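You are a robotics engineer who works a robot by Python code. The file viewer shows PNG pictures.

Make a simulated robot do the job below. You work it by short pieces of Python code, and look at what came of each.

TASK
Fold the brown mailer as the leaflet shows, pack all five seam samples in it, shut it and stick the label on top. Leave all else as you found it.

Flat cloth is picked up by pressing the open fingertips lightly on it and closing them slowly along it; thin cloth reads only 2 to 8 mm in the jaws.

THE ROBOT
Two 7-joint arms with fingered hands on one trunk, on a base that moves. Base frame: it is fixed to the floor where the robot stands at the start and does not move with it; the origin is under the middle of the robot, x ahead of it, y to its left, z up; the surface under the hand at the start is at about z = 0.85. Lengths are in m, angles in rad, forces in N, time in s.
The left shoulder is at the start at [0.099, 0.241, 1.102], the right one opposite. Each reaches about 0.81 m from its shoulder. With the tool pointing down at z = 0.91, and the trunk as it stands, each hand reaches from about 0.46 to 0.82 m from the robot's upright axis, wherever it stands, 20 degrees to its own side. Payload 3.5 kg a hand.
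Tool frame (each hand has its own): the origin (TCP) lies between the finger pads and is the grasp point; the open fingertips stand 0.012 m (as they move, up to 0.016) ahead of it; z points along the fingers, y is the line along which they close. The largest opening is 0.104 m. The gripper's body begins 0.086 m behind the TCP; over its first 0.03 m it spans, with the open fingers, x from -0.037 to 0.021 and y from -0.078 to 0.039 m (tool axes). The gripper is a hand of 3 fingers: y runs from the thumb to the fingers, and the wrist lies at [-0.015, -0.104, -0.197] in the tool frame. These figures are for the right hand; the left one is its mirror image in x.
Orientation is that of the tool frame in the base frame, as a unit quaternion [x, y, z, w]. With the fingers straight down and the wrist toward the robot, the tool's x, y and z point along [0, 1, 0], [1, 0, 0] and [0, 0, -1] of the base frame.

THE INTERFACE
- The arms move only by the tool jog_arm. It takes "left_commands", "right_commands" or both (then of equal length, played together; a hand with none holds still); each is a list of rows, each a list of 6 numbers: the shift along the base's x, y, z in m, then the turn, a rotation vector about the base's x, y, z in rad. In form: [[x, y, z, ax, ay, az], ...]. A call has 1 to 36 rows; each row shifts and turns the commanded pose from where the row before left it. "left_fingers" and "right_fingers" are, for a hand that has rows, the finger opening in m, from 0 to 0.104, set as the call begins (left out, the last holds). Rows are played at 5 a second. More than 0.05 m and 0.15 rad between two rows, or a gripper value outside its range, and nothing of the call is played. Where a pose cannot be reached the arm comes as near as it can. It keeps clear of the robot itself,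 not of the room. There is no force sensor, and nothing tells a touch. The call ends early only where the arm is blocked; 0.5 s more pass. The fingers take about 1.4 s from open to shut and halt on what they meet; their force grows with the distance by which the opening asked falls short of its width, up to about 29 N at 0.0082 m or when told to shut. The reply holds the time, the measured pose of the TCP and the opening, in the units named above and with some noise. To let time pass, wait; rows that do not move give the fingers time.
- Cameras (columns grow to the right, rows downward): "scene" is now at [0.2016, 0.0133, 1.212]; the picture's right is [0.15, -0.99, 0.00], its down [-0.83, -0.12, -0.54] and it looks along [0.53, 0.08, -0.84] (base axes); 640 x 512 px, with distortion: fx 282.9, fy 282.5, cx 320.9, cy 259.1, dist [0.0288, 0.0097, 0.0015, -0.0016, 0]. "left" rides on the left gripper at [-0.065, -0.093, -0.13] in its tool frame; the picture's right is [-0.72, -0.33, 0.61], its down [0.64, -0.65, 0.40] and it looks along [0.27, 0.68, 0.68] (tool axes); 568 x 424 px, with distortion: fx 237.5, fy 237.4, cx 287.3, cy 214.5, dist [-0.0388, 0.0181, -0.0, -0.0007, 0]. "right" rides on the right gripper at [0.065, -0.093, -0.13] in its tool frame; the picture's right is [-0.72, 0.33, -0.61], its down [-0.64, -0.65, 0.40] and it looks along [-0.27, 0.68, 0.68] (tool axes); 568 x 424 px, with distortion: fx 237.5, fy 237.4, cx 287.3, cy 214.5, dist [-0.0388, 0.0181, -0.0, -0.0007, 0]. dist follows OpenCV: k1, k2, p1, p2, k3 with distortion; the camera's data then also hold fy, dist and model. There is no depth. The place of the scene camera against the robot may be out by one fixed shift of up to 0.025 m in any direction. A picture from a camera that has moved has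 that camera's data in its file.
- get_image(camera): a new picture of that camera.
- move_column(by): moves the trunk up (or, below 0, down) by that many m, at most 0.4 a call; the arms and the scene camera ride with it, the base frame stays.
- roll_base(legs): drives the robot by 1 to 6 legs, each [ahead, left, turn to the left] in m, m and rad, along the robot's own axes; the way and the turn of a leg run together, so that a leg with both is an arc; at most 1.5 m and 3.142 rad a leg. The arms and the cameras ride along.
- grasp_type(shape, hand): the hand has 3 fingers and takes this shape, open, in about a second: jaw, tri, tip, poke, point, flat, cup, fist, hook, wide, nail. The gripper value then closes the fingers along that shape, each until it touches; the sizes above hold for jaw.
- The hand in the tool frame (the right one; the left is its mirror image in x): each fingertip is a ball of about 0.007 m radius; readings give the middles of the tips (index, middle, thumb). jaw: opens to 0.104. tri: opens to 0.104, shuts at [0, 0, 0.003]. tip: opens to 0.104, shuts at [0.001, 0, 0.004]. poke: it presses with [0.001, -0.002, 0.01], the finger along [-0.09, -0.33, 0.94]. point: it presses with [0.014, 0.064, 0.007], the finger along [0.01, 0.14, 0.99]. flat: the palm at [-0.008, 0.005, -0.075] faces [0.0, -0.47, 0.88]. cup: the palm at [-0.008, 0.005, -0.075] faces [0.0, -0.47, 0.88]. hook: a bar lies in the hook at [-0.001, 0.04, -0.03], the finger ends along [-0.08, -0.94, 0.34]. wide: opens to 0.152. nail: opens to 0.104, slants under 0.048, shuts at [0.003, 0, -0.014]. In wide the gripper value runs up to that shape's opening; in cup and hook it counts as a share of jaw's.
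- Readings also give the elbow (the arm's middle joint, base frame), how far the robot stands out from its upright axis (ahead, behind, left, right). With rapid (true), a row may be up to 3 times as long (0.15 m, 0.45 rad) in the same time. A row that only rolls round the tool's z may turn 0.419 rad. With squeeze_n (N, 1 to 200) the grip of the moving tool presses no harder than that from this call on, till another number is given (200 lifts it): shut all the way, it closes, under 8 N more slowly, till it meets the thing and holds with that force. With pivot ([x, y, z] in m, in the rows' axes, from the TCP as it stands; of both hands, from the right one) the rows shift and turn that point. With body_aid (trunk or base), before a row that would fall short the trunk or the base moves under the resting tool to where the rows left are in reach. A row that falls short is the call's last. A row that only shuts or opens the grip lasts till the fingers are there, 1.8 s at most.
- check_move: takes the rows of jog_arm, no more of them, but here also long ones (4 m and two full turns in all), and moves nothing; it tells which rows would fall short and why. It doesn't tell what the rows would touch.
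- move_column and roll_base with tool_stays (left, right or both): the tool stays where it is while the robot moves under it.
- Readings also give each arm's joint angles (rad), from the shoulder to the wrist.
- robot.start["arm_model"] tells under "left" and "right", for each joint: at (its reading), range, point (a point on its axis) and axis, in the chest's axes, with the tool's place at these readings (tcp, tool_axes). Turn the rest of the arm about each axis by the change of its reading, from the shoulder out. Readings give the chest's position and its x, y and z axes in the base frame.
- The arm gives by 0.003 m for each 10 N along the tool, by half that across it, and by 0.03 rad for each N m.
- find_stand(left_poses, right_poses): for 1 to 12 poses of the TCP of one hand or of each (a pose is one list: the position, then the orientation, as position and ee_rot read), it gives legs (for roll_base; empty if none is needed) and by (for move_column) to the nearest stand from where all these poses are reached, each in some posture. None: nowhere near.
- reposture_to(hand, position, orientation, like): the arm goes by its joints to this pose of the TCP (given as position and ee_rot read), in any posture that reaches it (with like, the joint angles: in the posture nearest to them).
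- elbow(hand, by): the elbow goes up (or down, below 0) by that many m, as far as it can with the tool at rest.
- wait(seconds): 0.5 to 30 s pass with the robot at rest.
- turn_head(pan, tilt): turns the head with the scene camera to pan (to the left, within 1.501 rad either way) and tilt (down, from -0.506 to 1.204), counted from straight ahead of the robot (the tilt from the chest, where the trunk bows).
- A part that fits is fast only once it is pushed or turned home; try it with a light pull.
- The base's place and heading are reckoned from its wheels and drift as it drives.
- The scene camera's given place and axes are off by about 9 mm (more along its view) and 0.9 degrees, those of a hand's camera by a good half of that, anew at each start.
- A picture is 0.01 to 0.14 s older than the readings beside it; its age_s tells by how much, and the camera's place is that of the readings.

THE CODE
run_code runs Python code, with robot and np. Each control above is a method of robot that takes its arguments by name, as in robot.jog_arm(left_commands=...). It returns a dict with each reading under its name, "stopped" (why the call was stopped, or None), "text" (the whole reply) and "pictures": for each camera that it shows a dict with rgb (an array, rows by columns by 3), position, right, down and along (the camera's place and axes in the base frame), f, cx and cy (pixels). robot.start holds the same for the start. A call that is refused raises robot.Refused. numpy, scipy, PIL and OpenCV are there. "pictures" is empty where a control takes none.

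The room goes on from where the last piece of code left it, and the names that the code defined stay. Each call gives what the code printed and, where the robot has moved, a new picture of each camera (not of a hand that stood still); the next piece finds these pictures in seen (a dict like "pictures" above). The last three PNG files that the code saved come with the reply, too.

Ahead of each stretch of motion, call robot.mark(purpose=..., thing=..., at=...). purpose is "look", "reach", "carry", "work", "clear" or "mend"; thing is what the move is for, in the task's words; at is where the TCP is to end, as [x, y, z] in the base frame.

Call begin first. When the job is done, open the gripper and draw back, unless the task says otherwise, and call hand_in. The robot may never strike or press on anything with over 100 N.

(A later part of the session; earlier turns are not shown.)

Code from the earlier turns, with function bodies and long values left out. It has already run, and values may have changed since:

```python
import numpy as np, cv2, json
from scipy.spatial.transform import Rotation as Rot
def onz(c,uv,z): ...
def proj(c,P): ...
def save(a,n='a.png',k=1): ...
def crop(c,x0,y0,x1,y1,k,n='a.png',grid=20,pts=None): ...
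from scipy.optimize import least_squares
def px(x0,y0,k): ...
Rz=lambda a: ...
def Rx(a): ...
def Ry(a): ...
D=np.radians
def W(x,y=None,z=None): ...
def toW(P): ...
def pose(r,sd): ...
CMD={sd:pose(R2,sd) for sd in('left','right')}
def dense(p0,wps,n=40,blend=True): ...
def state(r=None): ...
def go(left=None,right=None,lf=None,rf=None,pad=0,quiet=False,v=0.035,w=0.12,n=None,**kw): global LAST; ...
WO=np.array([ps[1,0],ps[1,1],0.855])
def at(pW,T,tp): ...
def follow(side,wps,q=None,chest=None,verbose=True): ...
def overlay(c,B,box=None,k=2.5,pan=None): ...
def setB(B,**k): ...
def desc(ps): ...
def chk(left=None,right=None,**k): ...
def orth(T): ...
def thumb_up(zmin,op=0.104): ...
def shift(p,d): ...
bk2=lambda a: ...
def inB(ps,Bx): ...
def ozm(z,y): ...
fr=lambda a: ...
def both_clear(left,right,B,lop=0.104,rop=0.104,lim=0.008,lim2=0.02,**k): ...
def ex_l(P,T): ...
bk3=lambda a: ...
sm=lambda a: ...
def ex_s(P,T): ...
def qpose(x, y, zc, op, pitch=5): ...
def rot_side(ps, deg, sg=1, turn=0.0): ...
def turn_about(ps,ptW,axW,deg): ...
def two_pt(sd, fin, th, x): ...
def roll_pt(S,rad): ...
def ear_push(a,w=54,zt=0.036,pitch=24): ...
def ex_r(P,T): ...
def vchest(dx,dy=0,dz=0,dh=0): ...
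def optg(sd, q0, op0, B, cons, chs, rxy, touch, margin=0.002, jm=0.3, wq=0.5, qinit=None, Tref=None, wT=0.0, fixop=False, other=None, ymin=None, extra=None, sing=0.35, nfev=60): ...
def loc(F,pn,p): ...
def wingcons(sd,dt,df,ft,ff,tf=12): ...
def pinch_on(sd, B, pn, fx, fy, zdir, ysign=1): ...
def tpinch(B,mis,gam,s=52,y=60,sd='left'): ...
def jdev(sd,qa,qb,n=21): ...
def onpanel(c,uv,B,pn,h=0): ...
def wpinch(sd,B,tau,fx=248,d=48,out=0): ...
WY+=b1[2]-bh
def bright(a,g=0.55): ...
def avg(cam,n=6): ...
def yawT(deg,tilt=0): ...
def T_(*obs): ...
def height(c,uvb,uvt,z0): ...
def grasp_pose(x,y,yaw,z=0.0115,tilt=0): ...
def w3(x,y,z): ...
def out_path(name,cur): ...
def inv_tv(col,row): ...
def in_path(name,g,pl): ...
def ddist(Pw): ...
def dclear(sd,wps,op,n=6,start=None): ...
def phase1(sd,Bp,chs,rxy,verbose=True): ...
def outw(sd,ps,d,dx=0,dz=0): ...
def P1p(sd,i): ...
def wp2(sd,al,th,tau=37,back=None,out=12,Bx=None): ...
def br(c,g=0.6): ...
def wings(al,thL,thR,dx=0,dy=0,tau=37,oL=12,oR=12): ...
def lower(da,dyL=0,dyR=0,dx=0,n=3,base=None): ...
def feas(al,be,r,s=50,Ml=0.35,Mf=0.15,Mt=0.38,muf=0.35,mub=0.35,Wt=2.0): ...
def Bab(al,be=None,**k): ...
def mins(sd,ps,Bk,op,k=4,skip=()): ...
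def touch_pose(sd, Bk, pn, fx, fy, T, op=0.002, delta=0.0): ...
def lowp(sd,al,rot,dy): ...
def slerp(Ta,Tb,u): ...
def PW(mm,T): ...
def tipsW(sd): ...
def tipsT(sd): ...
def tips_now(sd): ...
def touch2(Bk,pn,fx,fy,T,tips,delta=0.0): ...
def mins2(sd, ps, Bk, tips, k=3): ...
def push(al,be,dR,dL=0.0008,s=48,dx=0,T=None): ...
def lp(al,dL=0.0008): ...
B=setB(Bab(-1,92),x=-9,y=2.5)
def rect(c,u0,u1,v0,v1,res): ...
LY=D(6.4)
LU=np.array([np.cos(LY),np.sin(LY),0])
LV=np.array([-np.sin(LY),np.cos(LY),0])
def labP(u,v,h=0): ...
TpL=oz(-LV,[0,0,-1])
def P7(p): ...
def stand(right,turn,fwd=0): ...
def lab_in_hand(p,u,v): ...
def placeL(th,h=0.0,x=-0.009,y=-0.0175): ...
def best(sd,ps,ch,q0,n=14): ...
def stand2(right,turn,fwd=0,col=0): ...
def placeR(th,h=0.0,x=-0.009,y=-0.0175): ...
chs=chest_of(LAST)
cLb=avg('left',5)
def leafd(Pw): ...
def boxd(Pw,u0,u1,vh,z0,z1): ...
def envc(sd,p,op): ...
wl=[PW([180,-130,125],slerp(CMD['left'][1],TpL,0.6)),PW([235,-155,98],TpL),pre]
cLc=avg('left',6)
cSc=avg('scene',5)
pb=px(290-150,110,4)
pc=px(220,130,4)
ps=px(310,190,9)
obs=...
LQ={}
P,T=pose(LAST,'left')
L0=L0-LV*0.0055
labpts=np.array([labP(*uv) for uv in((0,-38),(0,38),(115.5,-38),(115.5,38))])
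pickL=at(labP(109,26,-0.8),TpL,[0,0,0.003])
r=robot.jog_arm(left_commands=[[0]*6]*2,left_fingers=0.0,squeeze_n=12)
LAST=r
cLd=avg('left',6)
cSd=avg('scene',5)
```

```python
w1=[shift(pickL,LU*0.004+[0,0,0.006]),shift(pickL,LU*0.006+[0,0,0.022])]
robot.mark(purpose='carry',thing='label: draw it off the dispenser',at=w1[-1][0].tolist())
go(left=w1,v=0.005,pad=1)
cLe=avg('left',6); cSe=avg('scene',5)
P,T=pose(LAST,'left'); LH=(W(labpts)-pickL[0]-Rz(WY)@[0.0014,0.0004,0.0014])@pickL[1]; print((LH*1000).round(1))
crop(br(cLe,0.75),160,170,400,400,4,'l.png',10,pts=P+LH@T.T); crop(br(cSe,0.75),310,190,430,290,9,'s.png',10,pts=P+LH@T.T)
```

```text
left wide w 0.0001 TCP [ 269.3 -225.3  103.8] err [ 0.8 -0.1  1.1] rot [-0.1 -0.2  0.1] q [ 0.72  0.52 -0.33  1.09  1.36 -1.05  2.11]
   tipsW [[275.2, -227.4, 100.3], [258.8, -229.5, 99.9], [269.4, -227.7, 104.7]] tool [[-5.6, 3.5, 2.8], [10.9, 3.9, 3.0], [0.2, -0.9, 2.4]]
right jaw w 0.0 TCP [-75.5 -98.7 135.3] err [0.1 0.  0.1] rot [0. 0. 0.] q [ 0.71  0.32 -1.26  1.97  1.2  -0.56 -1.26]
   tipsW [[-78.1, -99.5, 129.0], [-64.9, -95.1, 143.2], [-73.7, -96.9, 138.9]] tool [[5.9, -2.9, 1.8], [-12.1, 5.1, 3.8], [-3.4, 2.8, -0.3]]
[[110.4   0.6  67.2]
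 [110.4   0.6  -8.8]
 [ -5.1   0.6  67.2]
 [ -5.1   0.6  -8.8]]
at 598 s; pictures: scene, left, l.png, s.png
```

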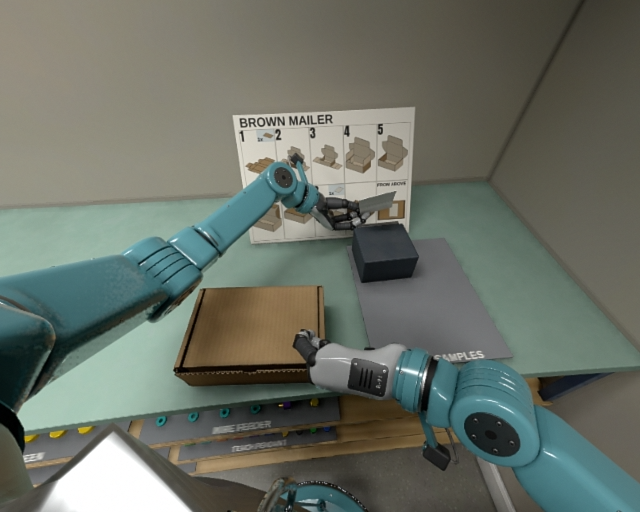

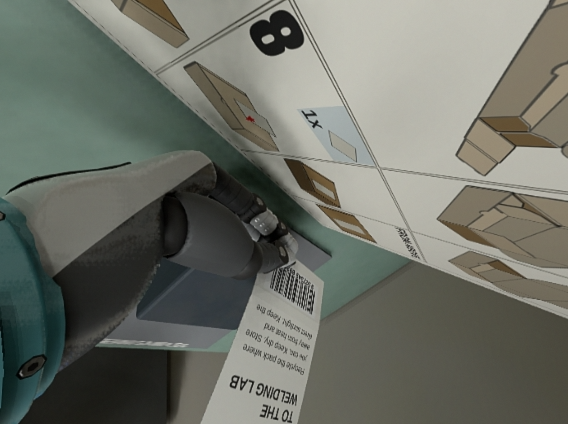

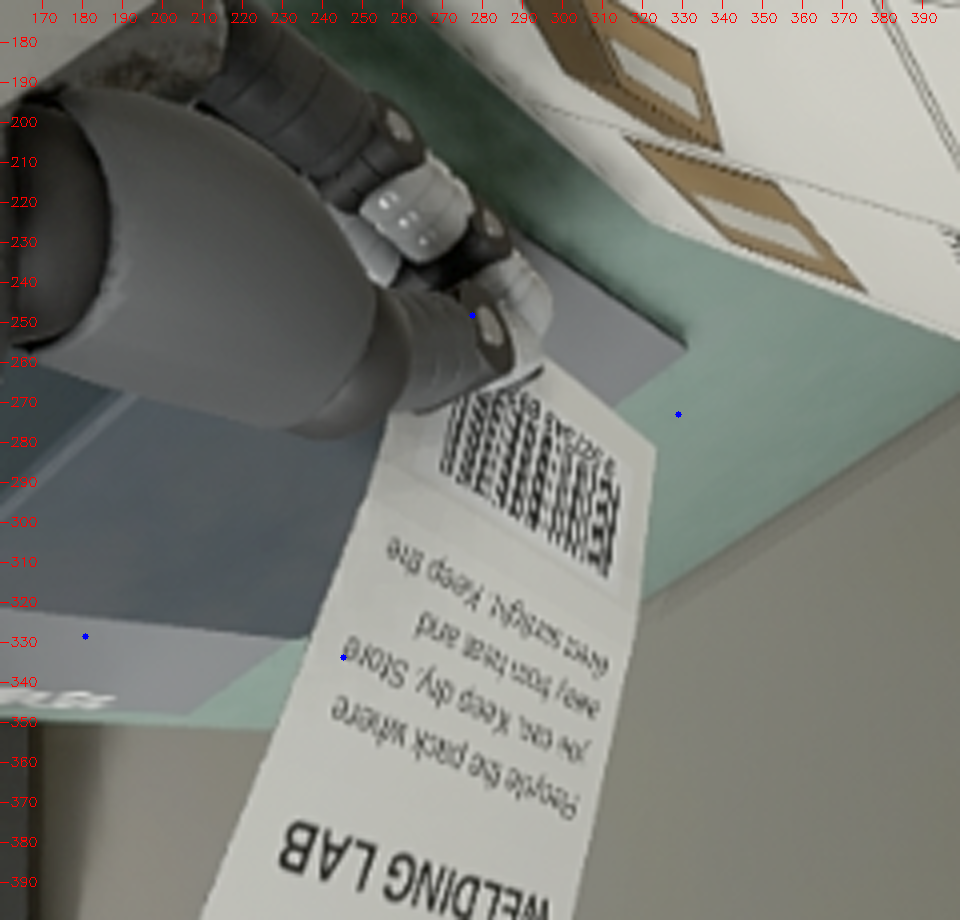

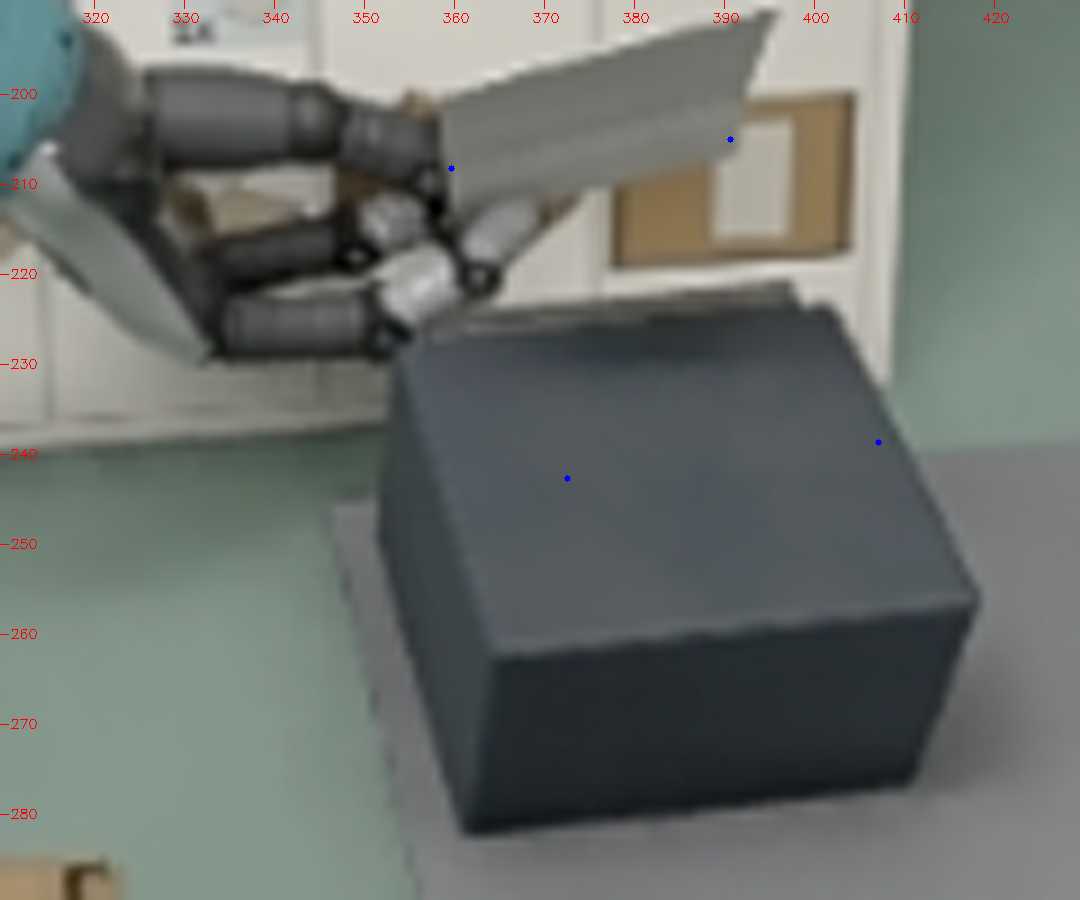

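```python
cLe=avg('left',6); cSe=avg('scene',8); cRe=avg('right',4)
crop(br(cLe,0.8),170,200,370,424,4.5,'l.png',10); crop(br(cSe,0.8),340,180,410,235,15,'s.png',5); save(br(cRe,0.8)['rgb'],'r.png',2)
```

```text
at 598 s; pictures: l.png, s.png, r.png
```

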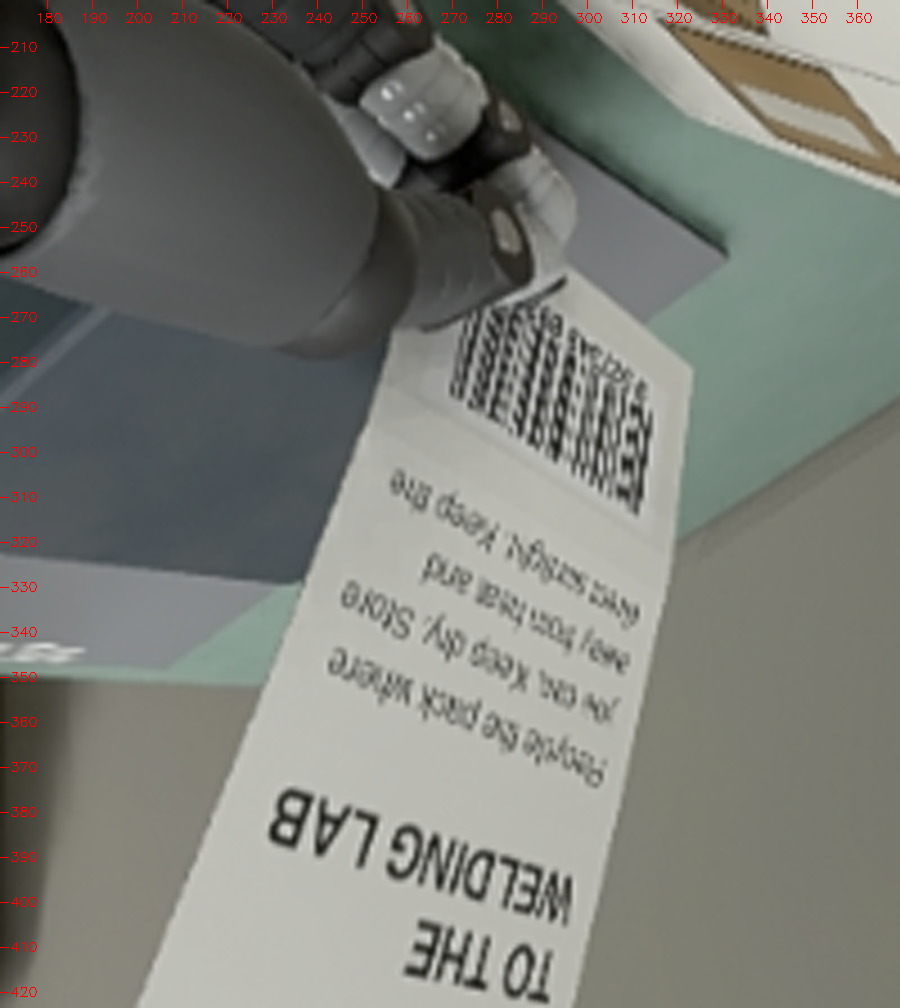

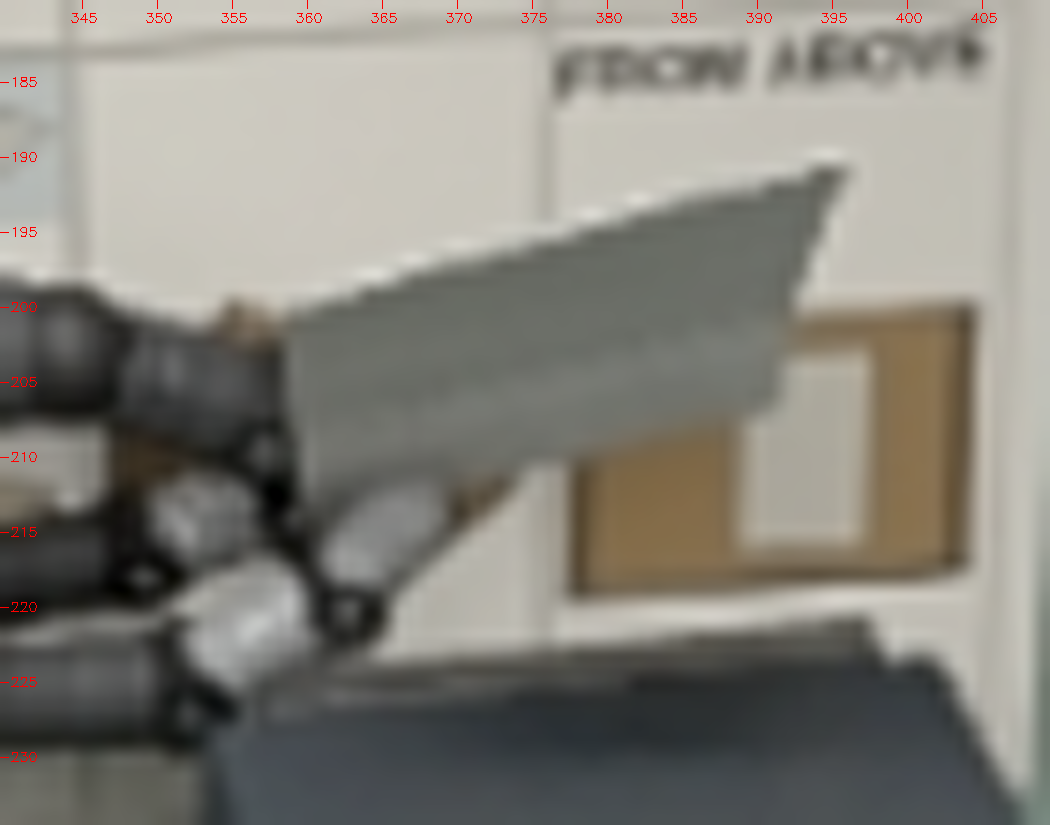

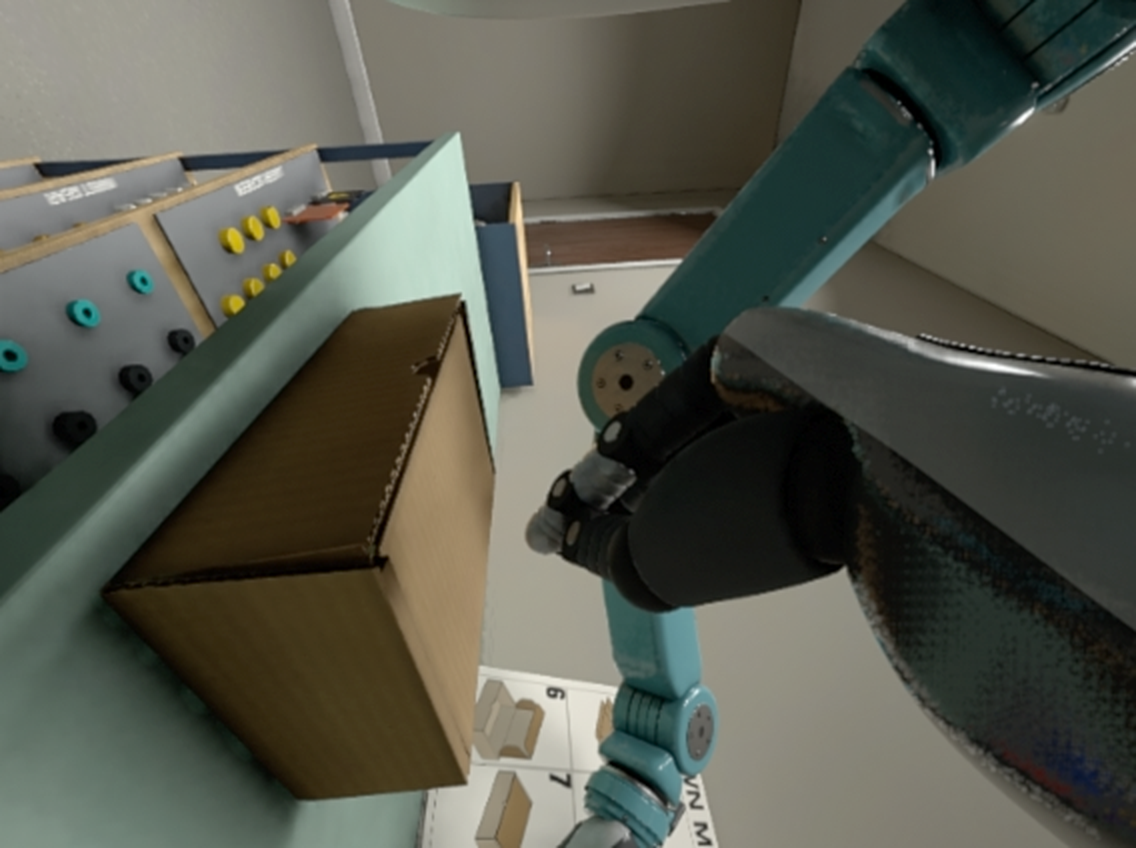

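```python
pl=px(170,200,4.5); ps=px(340,180,15)
def labpt(v,u_,w_):
    # v: position(3, W mm), rotvec(3), bend deg at u=80 ; label axes u,v,n ; origin at (109,26)
    R=Rot.from_rotvec(v[3:6]).as_matrix(); u_=np.asarray(u_,float); w_=np.asarray(w_,float); b=D(v[6]); ex=np.clip(80-u_,0,None)
    p=np.stack([np.maximum(u_,80)-109-ex*np.cos(b),w_-26+0*u_,ex*np.sin(b)],-1); return (p@R.T+v[:3])/1000
def fitlab(v0,pts,edges):
    def f(v):
        r=[proj(c,W(labpt(v,u_,w_)))[0]-uv for c,u_,w_,uv in pts]; o=list(np.ravel(r))
        for c,(ua,wa,ub,wb),uv in edges:
            t=np.linspace(0,1,200); q=proj(c,W(labpt(v,ua+t*(ub-ua),wa+t*(wb-wa)))); i=np.clip(np.linalg.norm(q-uv,axis=1).argmin(),0,198); d=q[i+1]-q[i]; o.append(np.cross(np.r_[d/np.linalg.norm(d),0],np.r_[np.array(uv)-q[i],0])[2])
        return np.r_[o,v[6]/8]
    so=least_squares(f,v0,diff_step=1e-4); print(so.x.round(2),f(so.x).round(1)); return so.x
Re,Le,Fe=(0,-38,115.5,-38),(0,38,115.5,38),(115.5,-38,115.5,38)
v0=np.r_[268,-228,103,Rot.from_matrix(Rz(LY)@Ry(D(45))).as_rotvec(),0.1]
vl=fitlab(v0,[(cSe,0,-38,ps(848,167)),(cSe,0,38,ps(283,318)),(cSe,115.5,-38,ps(778,408)),(cLe,115.5,-38,pl(692,371))],
 [(cLe,Re,pl(673,552)),(cLe,Re,pl(575,1005)),(cLe,Le,pl(375,390)),(cLe,Le,pl(138,1005)),(cLe,Le,pl(300,583)),(cLe,Fe,pl(590,277)),(cSe,Le,ps(300,470))])
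P,T=pose(LAST,'left'); UV4=np.array([(0,-38),(0,38),(115.5,-38),(115.5,38),(80,-38),(80,38)],float)
LH=(W(labpt(vl,UV4[:,0],UV4[:,1]))-P)@T; print((LH*1000).round(1))
Rl=T.T@Rz(WY)@Rot.from_rotvec(vl[3:6]).as_matrix(); print(Rl.round(2))
print([((W(t)-W(vl[:3]/1000))@Rz(WY)@Rot.from_rotvec(vl[3:6]).as_matrix()*1000+[109,26,0]).round(1) for t in tips_now('left')])
```

```text
[ 266.6  -229.81   95.02   -0.28    1.07   -0.08   -6.72] [ 0.2 -1.6  0.3 -0.8  0.6 -0.6  0.5 -1.2  0.5  0.5 -0.3  0.4 -0.2  0.8  0.6 -0.8]
[[ 63.9 -96.3  39.3]
 [ 60.5 -76.4 -34. ]
 [  3.1  -2.4  67.5]
 [ -0.3  17.5  -5.8]
 [ 19.3 -32.7  58.6]
 [ 15.9 -12.8 -14.7]]
[[-0.46 -0.04 -0.89]
 [ 0.85  0.26 -0.45]
 [ 0.25 -0.96 -0.08]]
[array([108.2,  26.3,  10.4]), array([101. ,  25.5,  -4.5]), array([101.7,  25.3,   7.2])]
at 598 s; pictures: none, as the robot has not moved
```

```python
P,T=pose(LAST,'left'); GP=(W(labpt(vl,101.,26.))-P)@T; print(GP)
def labpose(x,y,h,th,phi=0,yaw=0):
    Rw=Rz(D(yaw))@Ry(D(-phi))@Rx(D(th)); return at([x/1000,y/1000,0.0805+h/1000],orth(Rz(WY)@Rw@Rl.T),GP)
B=setB(B,x=-8,y=-1)
for th,phi in [(6,0),(10,0),(10,6),(14,0),(14,8)]:
    o=[]
    for h in (22,26,30):
        p=labpose(36,6,h,th,phi); o.append((h,mins('left',p,B,0.0,1)[0],mins('left',p,B,0.012,1)[0][0]))
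    print(th,phi,o,best('left',p,chs,np.array([-0.3,0.8,0.3,2.2,0.8,-0.9,1.3])))
hov=labpose(38,6,65,10,0)
wl=[(W(np.array([0.255,-0.205,0.135])),slerp(CMD['left'][1],hov[1],0.1)),(W(np.array([0.19,-0.13,0.16])),slerp(CMD['left'][1],hov[1],0.45)),(W(np.array([0.10,-0.035,0.16])),slerp(CMD['left'][1],hov[1],0.85)),hov]
follow('left',wl+[labpose(36,6,26,10)])
Ps,Rs=dense(CMD['left'],wl,2)
for P_,T_m in zip(Ps,Rs.as_matrix()): print((toW(P_)*1000).round(),envc('left',(P_,T_m),0.002),(toW(P_+LH[:2]@T_m.T)*1000).round().tolist())
chk(left=wl)
```

```text
[0.0069 0.002  0.0021]
6 0 [(22, (-2.0, 'lid', 'mid2'), -3.8), (26, (2.0, 'lid', 'mid2'), 0.2), (30, (6.0, 'lid', 'mid2'), 4.2)] (array([-0.7812,  0.2123,  0.4211,  2.3923,  0.8565, -0.4786,  1.3772]), 0.1, array([-0.36,  0.28,  0.2 ]))
10 0 [(22, (0.9, 'lid', 'mid2'), -0.7), (26, (4.9, 'lid', 'mid2'), 3.3), (30, (8.9, 'lid', 'mid2'), 7.3)] (array([-0.7586,  0.1826,  0.4346,  2.4322,  0.757 , -0.5706,  1.4078]), 0.1, array([-0.36,  0.27,  0.2 ]))
10 6 [(22, (2.5, 'lid', 'mid2'), 1.2), (26, (6.5, 'lid', 'mid2'), 5.2), (30, (10.5, 'lid', 'mid2'), 9.2)] (array([-0.791 ,  0.1874,  0.3914,  2.395 ,  0.7682, -0.4049,  1.3129]), 0.1, array([-0.37,  0.28,  0.2 ]))
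14 0 [(22, (4.0, 'lid', 'mid2'), 2.5), (26, (8.0, 'lid', 'mid2'), 6.5), (30, (12.0, 'lid', 'mid2'), 10.5)] (array([-0.7372,  0.1655,  0.4384,  2.4705,  0.662 , -0.6559,  1.436 ]), 0.1, array([-0.36,  0.27,  0.19]))
14 8 [(22, (6.0, 'lid', 'mid2'), 5.1), (26, (10.0, 'lid', 'mid2'), 9.1), (30, (14.0, 'lid', 'mid2'), 13.1)] (array([-0.778 ,  0.1439,  0.3907,  2.4226,  0.6719, -0.4428,  1.3013]), 0.1, array([-0.38,  0.26,  0.2 ]))
[ 0.63  0.62 -0.32  1.37  1.28 -1.05  2.25] 0.0002 elbow [-0.01  0.16  0.21] wrist [ 0.21 -0.02  0.24]
[ 0.21  0.9  -0.18  1.97  0.95 -0.9   2.46] 0.0 elbow [-0.06  0.27  0.23] wrist [0.1  0.04 0.27]
[-0.62  0.86  0.29  2.42  0.39 -0.69  2.46] 0.0 elbow [-0.19  0.35  0.25] wrist [-0.03  0.12  0.25]
[-0.97  0.63  0.39  2.51  0.1  -0.43  2.38] 0.0051 elbow [-0.29  0.37  0.27] wrist [-0.1   0.16  0.22]
[-0.91  0.58  0.28  2.42  0.01 -0.37  2.36] 0.0021 elbow [-0.3   0.35  0.25] wrist [-0.11  0.16  0.19]
[ 268. -225.  103.] ({'leaf': (34, 'idx2'), 'disp': (11, 'mid2'), 'lip': (2, 'mid1')}, [(59.3, 'bench', 'mid2')]) [[209.0, -271.0, 199.0], [205.0, -198.0, 179.0]]
[ 262. -215.  119.] ({'leaf': (47, 'idx2'), 'disp': (12, 'mid1'), 'lip': (9, 'mid1')}, [(75.1, 'bench', 'mid2')]) [[198.0, -263.0, 211.0], [194.0, -190.0, 192.0]]
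[ 255. -205.  135.] ({'leaf': (60, 'idx2'), 'disp': (25, 'mid1'), 'lip': (28, 'mid1')}, [(91.1, 'bench', 'mid2')]) [[186.0, -255.0, 222.0], [183.0, -181.0, 205.0]]
[ 222. -167.  147.] ({'leaf': (90, 'idx2'), 'disp': (56, 'midT'), 'lip': (61, 'midT')}, [(103.9, 'bench', 'mid2')]) [[139.0, -223.0, 216.0], [139.0, -148.0, 205.0]]
[ 190. -130.  160.] ({'leaf': (122, 'idx2'), 'disp': (91, 'midT'), 'lip': (104, 'midT')}, [(100.5, 'back', 'palm0')]) [[95.0, -190.0, 207.0], [97.0, -114.0, 202.0]]
[145. -82. 160.] ({'leaf': (160, 'idx2'), 'disp': (134, 'midT'), 'lip': (158, 'idxT')}, [(71.0, 'lid', 'palm0')]) [[42.0, -145.0, 181.0], [45.0, -69.0, 182.0]]
[100. -35. 160.] ({'leaf': (195, 'mid2'), 'disp': (183, 'midT'), 'lip': (218, 'idxT')}, [(53.9, 'lid', 'palm0')]) [[-4.0, -98.0, 153.0], [-2.0, -23.0, 161.0]]
[ 69. -14. 156.] ({'leaf': (218, 'mid2'), 'disp': (207, 'midT'), 'lip': (250, 'idxT')}, [(45.7, 'lid', 'mid2')]) [[-34.0, -77.0, 139.0], [-33.0, -2.0, 150.0]]
[ 39.   7. 153.] ({'leaf': (241, 'mid2'), 'disp': (234, 'idxT'), 'lip': (284, 'idxT')}, [(43.6, 'lid', 'mid2')]) [[-62.0, -55.0, 125.0], [-62.0, 19.0, 138.0]]
left hand would fall short: row 10 (row 10: joint 4 at its end (1 is at the shoulder); short by 0.012 m and 0.035 rad; the last pose is in reach with the trunk moved by 0.05 m; with body_aid the robot looks for a place from which the rows are in reach)
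left fingertips at the last pose, as now bent (base frame): [[0.418, -0.252, 1.006], [0.412, -0.247, 0.991], [0.412, -0.249, 1.003]]
at 598 s; pictures: scene
```

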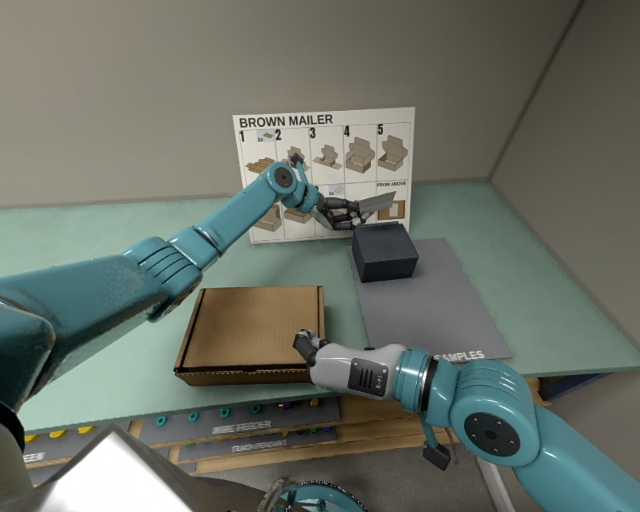

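```python
hov=labpose(78,-10,62,10,2)
wl=[(W(np.array([0.258,-0.208,0.133])),slerp(CMD['left'][1],hov[1],0.1)),(W(np.array([0.20,-0.135,0.155])),slerp(CMD['left'][1],hov[1],0.45)),(W(np.array([0.13,-0.055,0.157])),slerp(CMD['left'][1],hov[1],0.85)),hov]
follow('left',wl+[labpose(38,6,40,10,0),labpose(36,6,26,10,5)])
r=chk(left=wl+[labpose(38,6,40,10,0),labpose(36,6,26,10,5)])
assert 'every row' in r['text']
robot.mark(purpose='carry',thing='label to the top of the brown mailer',at=labpose(36,6,26,10,5)[0].tolist())
go(left=wl,v=0.025,w=0.09,pad=1)
cLf=avg('left',6); cSf=avg('scene',6); cRf=avg('right',5)
P,T=pose(LAST,'left'); pts=P+LH@T.T
crop(br(cLf,0.8),130,200,400,424,4,'l.png',10,pts=pts); a=overlay(br(cSf,0.8),B,(160,220,360,400),5,pan=('lid','sideL','sideR','front'))
for u_,v_ in proj(cSf,pts): cv2.circle(a,(int((u_-160+.5)*5),int((v_-220+.5)*5)),3,(255,0,0),-1)
save(a,'s.png'); crop(br(cRf,0.8),130,200,400,424,4,'r.png',10,pts=pts)
```

```text
[ 0.65  0.61 -0.33  1.34  1.27 -1.04  2.24] 0.0001 elbow [-0.01  0.15  0.21] wrist [ 0.21 -0.02  0.24]
[ 0.24  0.88 -0.21  1.93  0.94 -0.88  2.43] 0.0 elbow [-0.06  0.26  0.22] wrist [0.11 0.04 0.26]
[-0.43  0.88  0.16  2.32  0.36 -0.7   2.47] 0.0 elbow [-0.16  0.34  0.23] wrist [-0.01  0.1   0.24]
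[-0.78  0.69  0.32  2.44  0.12 -0.51  2.36] 0.0 elbow [-0.25  0.35  0.24] wrist [-0.07  0.14  0.22]
[-0.93  0.59  0.32  2.46  0.07 -0.4   2.33] 0.0001 elbow [-0.3   0.36  0.26] wrist [-0.11  0.16  0.21]
[-0.89  0.49  0.27  2.39 -0.03 -0.28  2.27] 0.0001 elbow [-0.32  0.34  0.24] wrist [-0.12  0.16  0.18]
every row is in reach
left wide w 0.0001 TCP [ 79.4  -9.3 150.9] err [0.7 0.1 1. ] rot [ 0.1 -0.2 -0. ] q [-0.77  0.69  0.32  2.44  0.13 -0.51  2.35]
   tipsW [[85.5, -11.4, 154.0], [79.0, -9.6, 139.0], [79.2, -11.9, 150.5]] tool [[-5.6, 3.5, 2.8], [10.9, 3.9, 3.0], [0.2, -0.9, 2.4]]
right jaw w 0.0 TCP [-75.4 -98.7 135.3] err [0.2 0.  0.1] rot [0. 0. 0.] q [ 0.71  0.32 -1.26  1.97  1.2  -0.56 -1.26]
   tipsW [[-78.0, -99.5, 129.0], [-64.8, -95.1, 143.2], [-73.5, -97.0, 138.9]] tool [[5.9, -2.9, 1.8], [-12.1, 5.1, 3.8], [-3.4, 2.8, -0.3]]
at 602 s; pictures: scene, left, l.png, s.png, r.png
```

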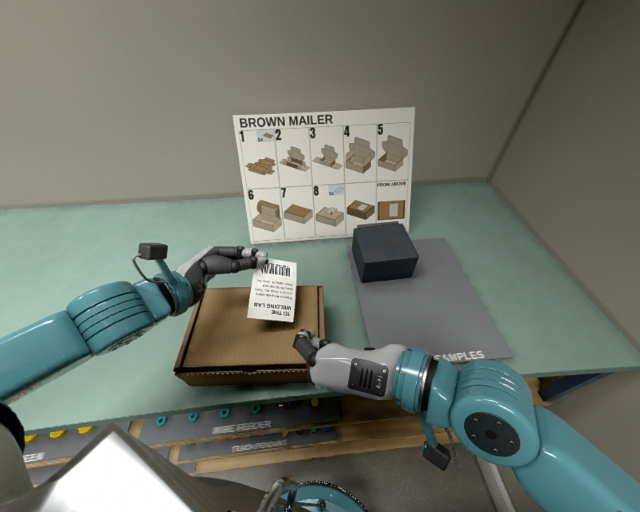

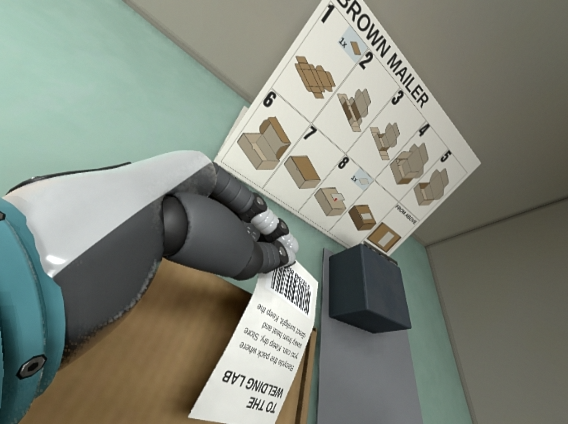

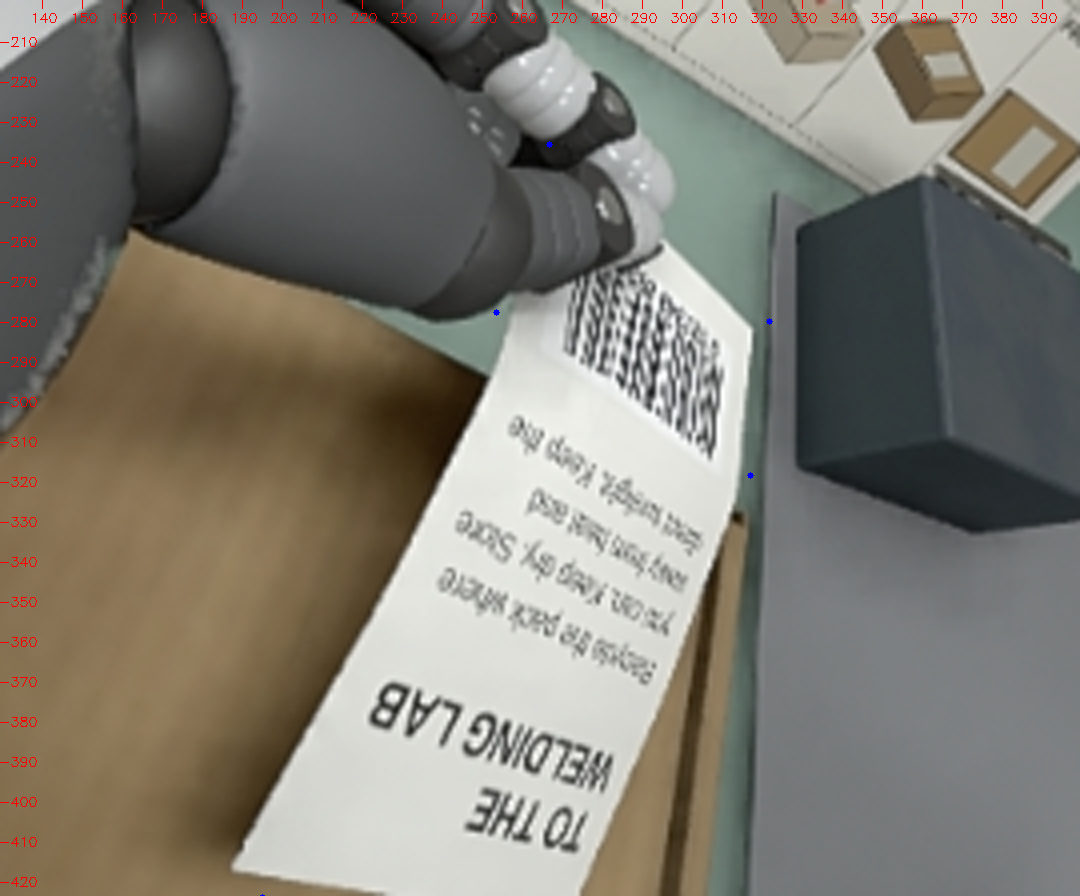

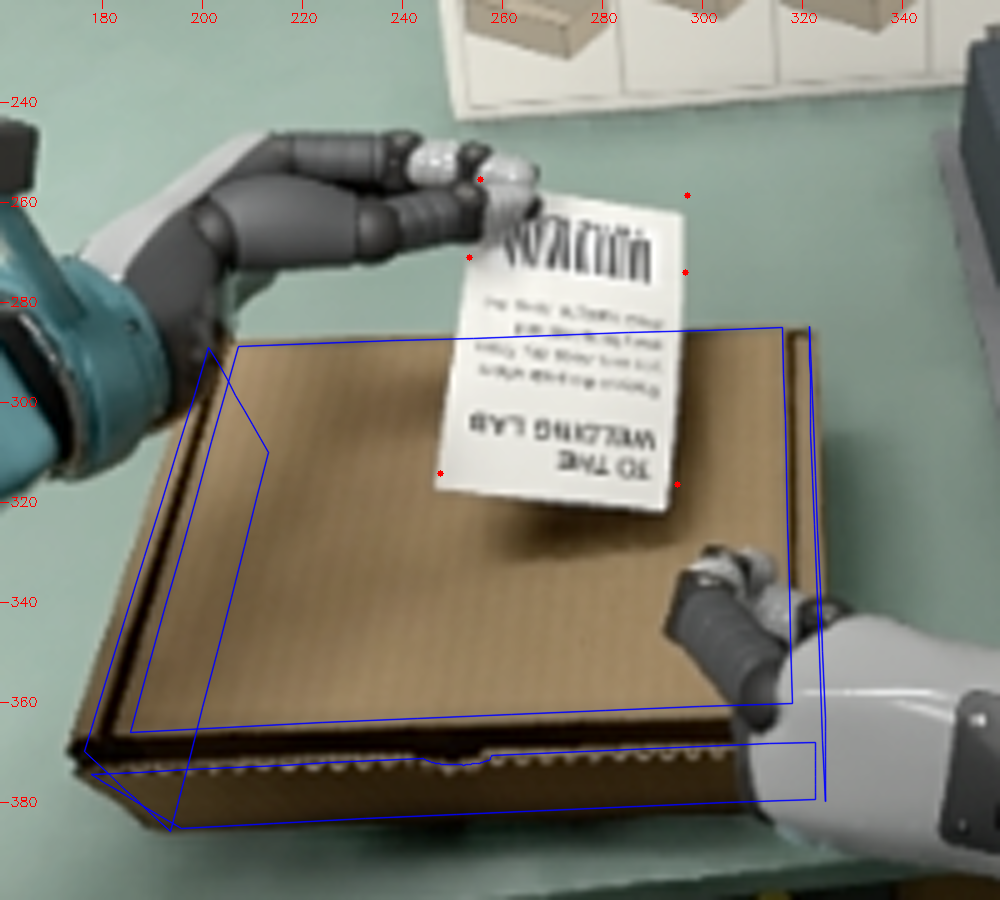

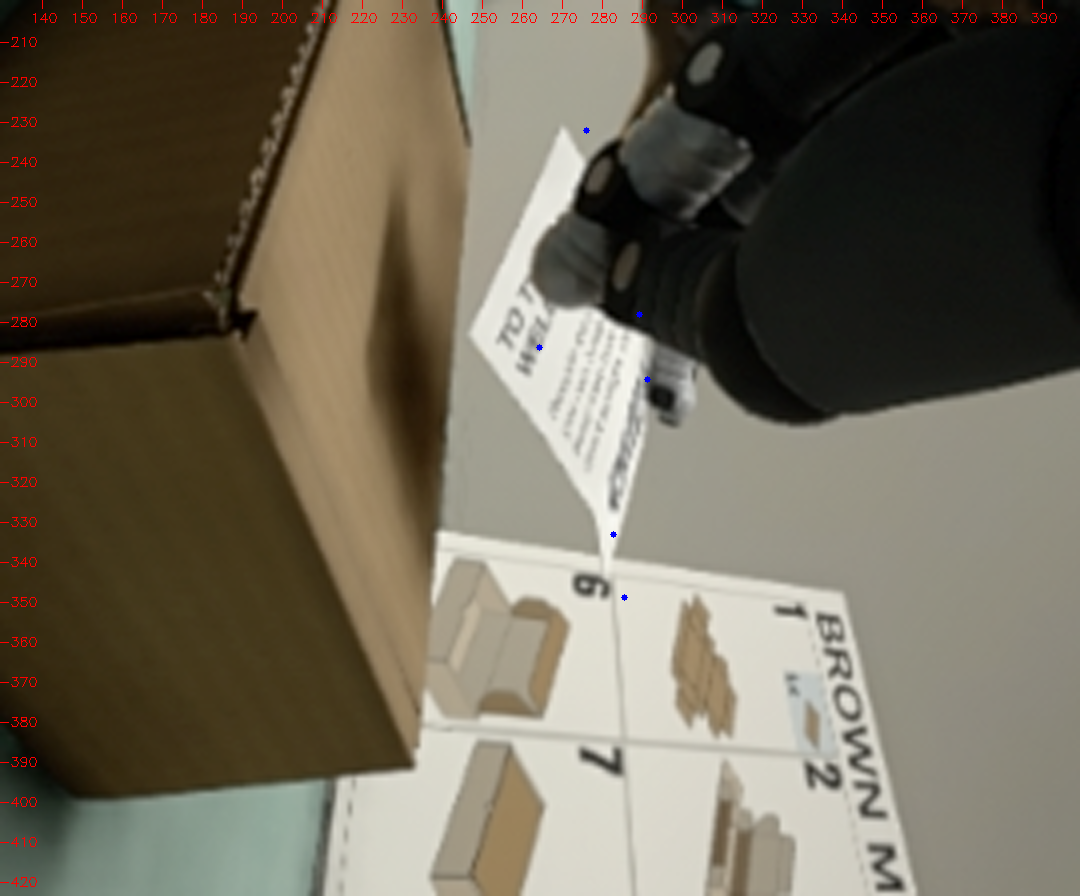

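```python
pl=px(130,200,4); ps=px(160,220,5)
obs={'nearL':((cSf,ps(436,490)),(cLf,pl(232,868)),(cRf,pl(562,127))),'nearR':((cSf,ps(668,512)),(cRf,pl(468,335))),'farR':((cSf,ps(684,213)),(cLf,pl(752,328)),(cRf,pl(607,575))),'hingeR':((cLf,pl(738,487)),(cRf,pl(597,510)),(cSf,ps(686,290)))}
for n,o in obs.items(): print(n,T_(*o))
vl2=fitlab(np.r_[85,-10,143,0.2,0,0,-10],[(c_,u_,w_,uv) for n,(u_,w_) in dict(nearL=(0,38),nearR=(0,-38),farR=(115.5,-38)).items() for c_,uv in obs[n]],[(cLf,Re,pl(738,487)),(cLf,Re,pl(582,893)),(cLf,Le,pl(497,355)),(cLf,Le,pl(350,655)),(cLf,Fe,pl(667,245)),(cSf,Le,ps(470,250)),(cSf,Fe,ps(545,192))])
print((labpt(vl2,UV4[:,0],UV4[:,1])*1000).round(1))
for n,o in {'sideR back top outer':((cSf,ps(817,328)),(cRf,pl(415,770)),(cLf,pl(748,512))),'lid back R':((cSf,ps(786,332)),(cLf,pl(727,515)))}.items(): print(n,T_(*o))
for n,uv in dict(lidFL=(114,741),sideLfront=(68,749),frontTL=(76,773),notch=(462,770),lidBR=(786,332),sideRback=(817,328),lidFmid=(730,716),lidBmid=(420,337)).items(): print(n,(toW(np.array(onz(cSf,ps(*uv),WO[2]+(0.079 if n[0]!='s' else 0.082))).reshape(3))*1000).round(1))
```

```text
nearL (array([-21.2,   6.2, 125. ]), [[0.2, -1.0], [-2.2, 3.6], [-0.5, 0.2]])
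nearR (array([-22. , -66.9, 103.1]), [[0.0, -0.0], [-0.0, -0.1]])
farR (array([ 89.9, -69.9, 128.8]), [[-0.8, -0.5], [-1.4, 1.7], [0.6, 1.8]])
hingeR (array([ 53.7, -71.1, 128.3]), [[-1.8, 2.3], [0.8, 2.6], [-1.0, -0.4]])
[ 84.49 -10.23 146.95   0.3    0.03   0.03 -20.66] [-0.  -1.7 -1.4  1.9  0.3  0.5 -0.4 -1.8  1.1  1.5 -0.  -1.2 -0.6  0.1  0.2  4.   0.3  0.9 -1.   1.6  0.8  0.1 -1.1 -2.6]
[[-18.8 -66.2 103.6]
 [-20.4   6.5 125.9]
 [ 92.3 -71.2 128. ]
 [ 90.7   1.4 150.3]
 [ 56.9 -72.3 128.9]
 [ 55.3   0.4 151.1]]
sideR back top outer (array([  70.1, -120.2,   80.6]), [[-0.1, -0.8], [0.0, 0.8], [-1.0, 1.3]])
lid back R (array([  65.4, -108.7,   85.1]), [[0.2, -0.8], [-1.0, 1.1]])
lidFL [-81.6 108.1  79. ]
sideLfront [-84.5 120.1  82. ]
frontTL [-90.9 116.8  79. ]
notch [-95.8  -3.   79. ]
lidBR [  68.  -108.2   79. ]
sideRback [  67.3 -120.4   82. ]
lidFmid [-82.4 -86.9  79. ]
lidBmid [71.6 35.2 79. ]
at 602 s; pictures: none, as the robot has not moved
```

```python
P,T=pose(LAST,'left'); Rl=T.T@Rz(WY)@Rot.from_rotvec(vl2[3:6]).as_matrix(); GP=(W(labpt(vl2,101.,26.))-P)@T; print(GP,Rl.round(2))
B=setB(B,x=-8,y=0,yaw=-0.7)
def labcorn(p,bend):
    Rw=Rz(-WY)@p[1]@Rl; g=toW(p[0]+p[1]@GP)*1000; v=np.r_[g+Rw@[8,0,0],Rot.from_matrix(Rw).as_rotvec(),bend]; return (labpt(v,UV4[:,0],UV4[:,1])*1000).round(1)
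YW=-0.7
w1=labpose(48,-3,50,12,0,YW); w2=labpose(31.5,0,41,12,0,YW); w3=labpose(33.5,1,32,15.5,2,YW); w4=labpose(35.2,2.1,25.6,20,4,YW)
for p,b in ((w1,-20.5),(w2,-20.5),(w3,-9),(w4,3)): print(labcorn(p,b)[[0,1,2,4]].tolist(),mins('left',p,B,0.0,2))
follow('left',[w1,w2,w3,w4]); r=chk(left=[w1,w2,w3,w4])
```

```text
[ 0.0045 -0.0015  0.0012] [[-0.4  -0.15 -0.91]
 [ 0.89  0.2  -0.42]
 [ 0.24 -0.97  0.05]]
[[-48.6, -58.6, 89.8], [-47.7, 15.7, 105.6], [61.7, -65.8, 117.2], [26.2, -65.3, 117.2]] [(21.9, 'lid', 'palm0'), (24.4, 'back', 'mid2')]
[[-65.1, -55.6, 80.8], [-64.2, 18.7, 96.6], [45.2, -62.8, 108.2], [9.7, -62.3, 108.2]] [(13.2, 'lid', 'palm0'), (18.4, 'stripL', 'palm0')]
[[-66.1, -56.1, 79.9], [-66.0, 17.1, 100.2], [47.8, -60.9, 95.9], [12.4, -60.4, 94.7]] [(7.8, 'lid', 'mid2'), (14.3, 'stripL', 'palm0')]
[[-64.9, -58.3, 81.2], [-65.9, 13.2, 107.1], [50.5, -58.2, 85.3], [15.0, -57.8, 82.8]] [(5.4, 'lid', 'mid2'), (13.2, 'back', 'mid2')]
[-0.87  0.59  0.3   2.38  0.09 -0.26  2.32] 0.0001 elbow [-0.29  0.35  0.25] wrist [-0.09  0.16  0.19]
[-0.91  0.54  0.29  2.38  0.06 -0.21  2.3 ] 0.0 elbow [-0.31  0.35  0.25] wrist [-0.11  0.16  0.18]
[-0.89  0.52  0.27  2.37  0.01 -0.23  2.26] 0.0 elbow [-0.31  0.34  0.24] wrist [-0.11  0.16  0.18]
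[-0.88  0.51  0.26  2.37 -0.04 -0.28  2.22] 0.0 elbow [-0.31  0.34  0.24] wrist [-0.11  0.16  0.18]
every row is in reach
at 602 s; pictures: scene
```

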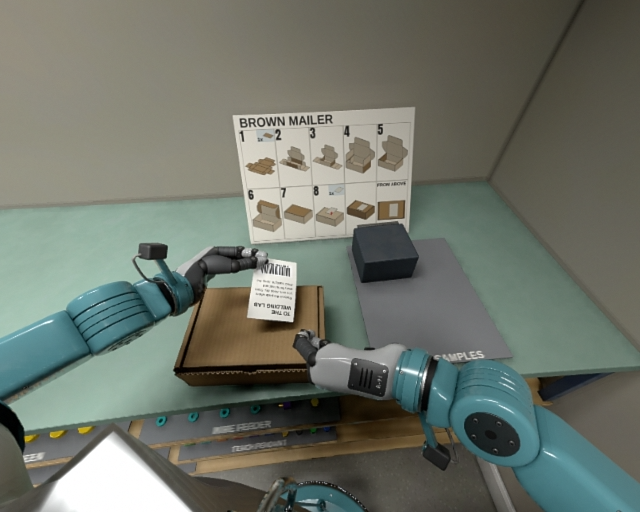

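```python
w1=labpose(48,-4,52,12,0,YW); w2=labpose(31.5,-2.7,43,12,0,YW); w3=labpose(34.5,-1.2,32,15.5,2,YW)
robot.mark(purpose='carry',thing='label to the top of the brown mailer',at=w4[0].tolist())
go(left=[w1,w2],v=0.012,w=0.06,pad=1)
cLg=avg('left',6); cSg=avg('scene',6); cRg=avg('right',5)
def target(cx=-8,cy=-20): return np.array([Rz(D(-0.7))@[u_-57.75,w_,0]+[cx,cy,79.5] for u_,w_ in UV4[:4]])/1000
def show(cS_,cL_,cR_,pts=None):
    a=overlay(br(cS_,0.8),B,(160,220,360,400),5,pan=('lid',))
    for u_,v_ in proj(cS_,W(target())): cv2.circle(a,(int((u_-160+.5)*5),int((v_-220+.5)*5)),4,(0,200,0),-1)
    if pts is not None:
        for u_,v_ in proj(cS_,pts): cv2.circle(a,(int((u_-160+.5)*5),int((v_-220+.5)*5)),3,(255,0,0),-1)
    save(a,'s.png'); crop(br(cL_,0.8),130,200,400,424,4,'l.png',10,pts=W(target())); crop(br(cR_,0.8),130,170,400,394,4,'r.png',10,pts=W(target()))
show(cSg,cLg,cRg,W(labcorn(pose(LAST,'left'),-20.5)/1000))
```

```text
left wide w 0.0001 TCP [ 34.9  -0.8 127.4] err [0.6 0.6 0.2] rot [-0.2  0.1  0.1] q [-0.9   0.54  0.28  2.38  0.08 -0.22  2.28]
   tipsW [[40.9, -2.8, 130.8], [34.7, -2.1, 115.5], [34.6, -3.3, 127.2]] tool [[-5.6, 3.5, 2.8], [10.9, 3.9, 3.0], [0.2, -0.9, 2.4]]
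right jaw w 0.0 TCP [-75.5 -98.7 135.3] err [0.1 0.  0.1] rot [0. 0. 0.] q [ 0.71  0.32 -1.26  1.97  1.2  -0.56 -1.26]
   tipsW [[-78.1, -99.5, 129.0], [-64.9, -95.1, 143.2], [-73.7, -96.9, 138.9]] tool [[5.9, -2.9, 1.8], [-12.1, 5.1, 3.8], [-3.4, 2.8, -0.3]]
at 604 s; pictures: scene, left, s.png, l.png, r.png
```

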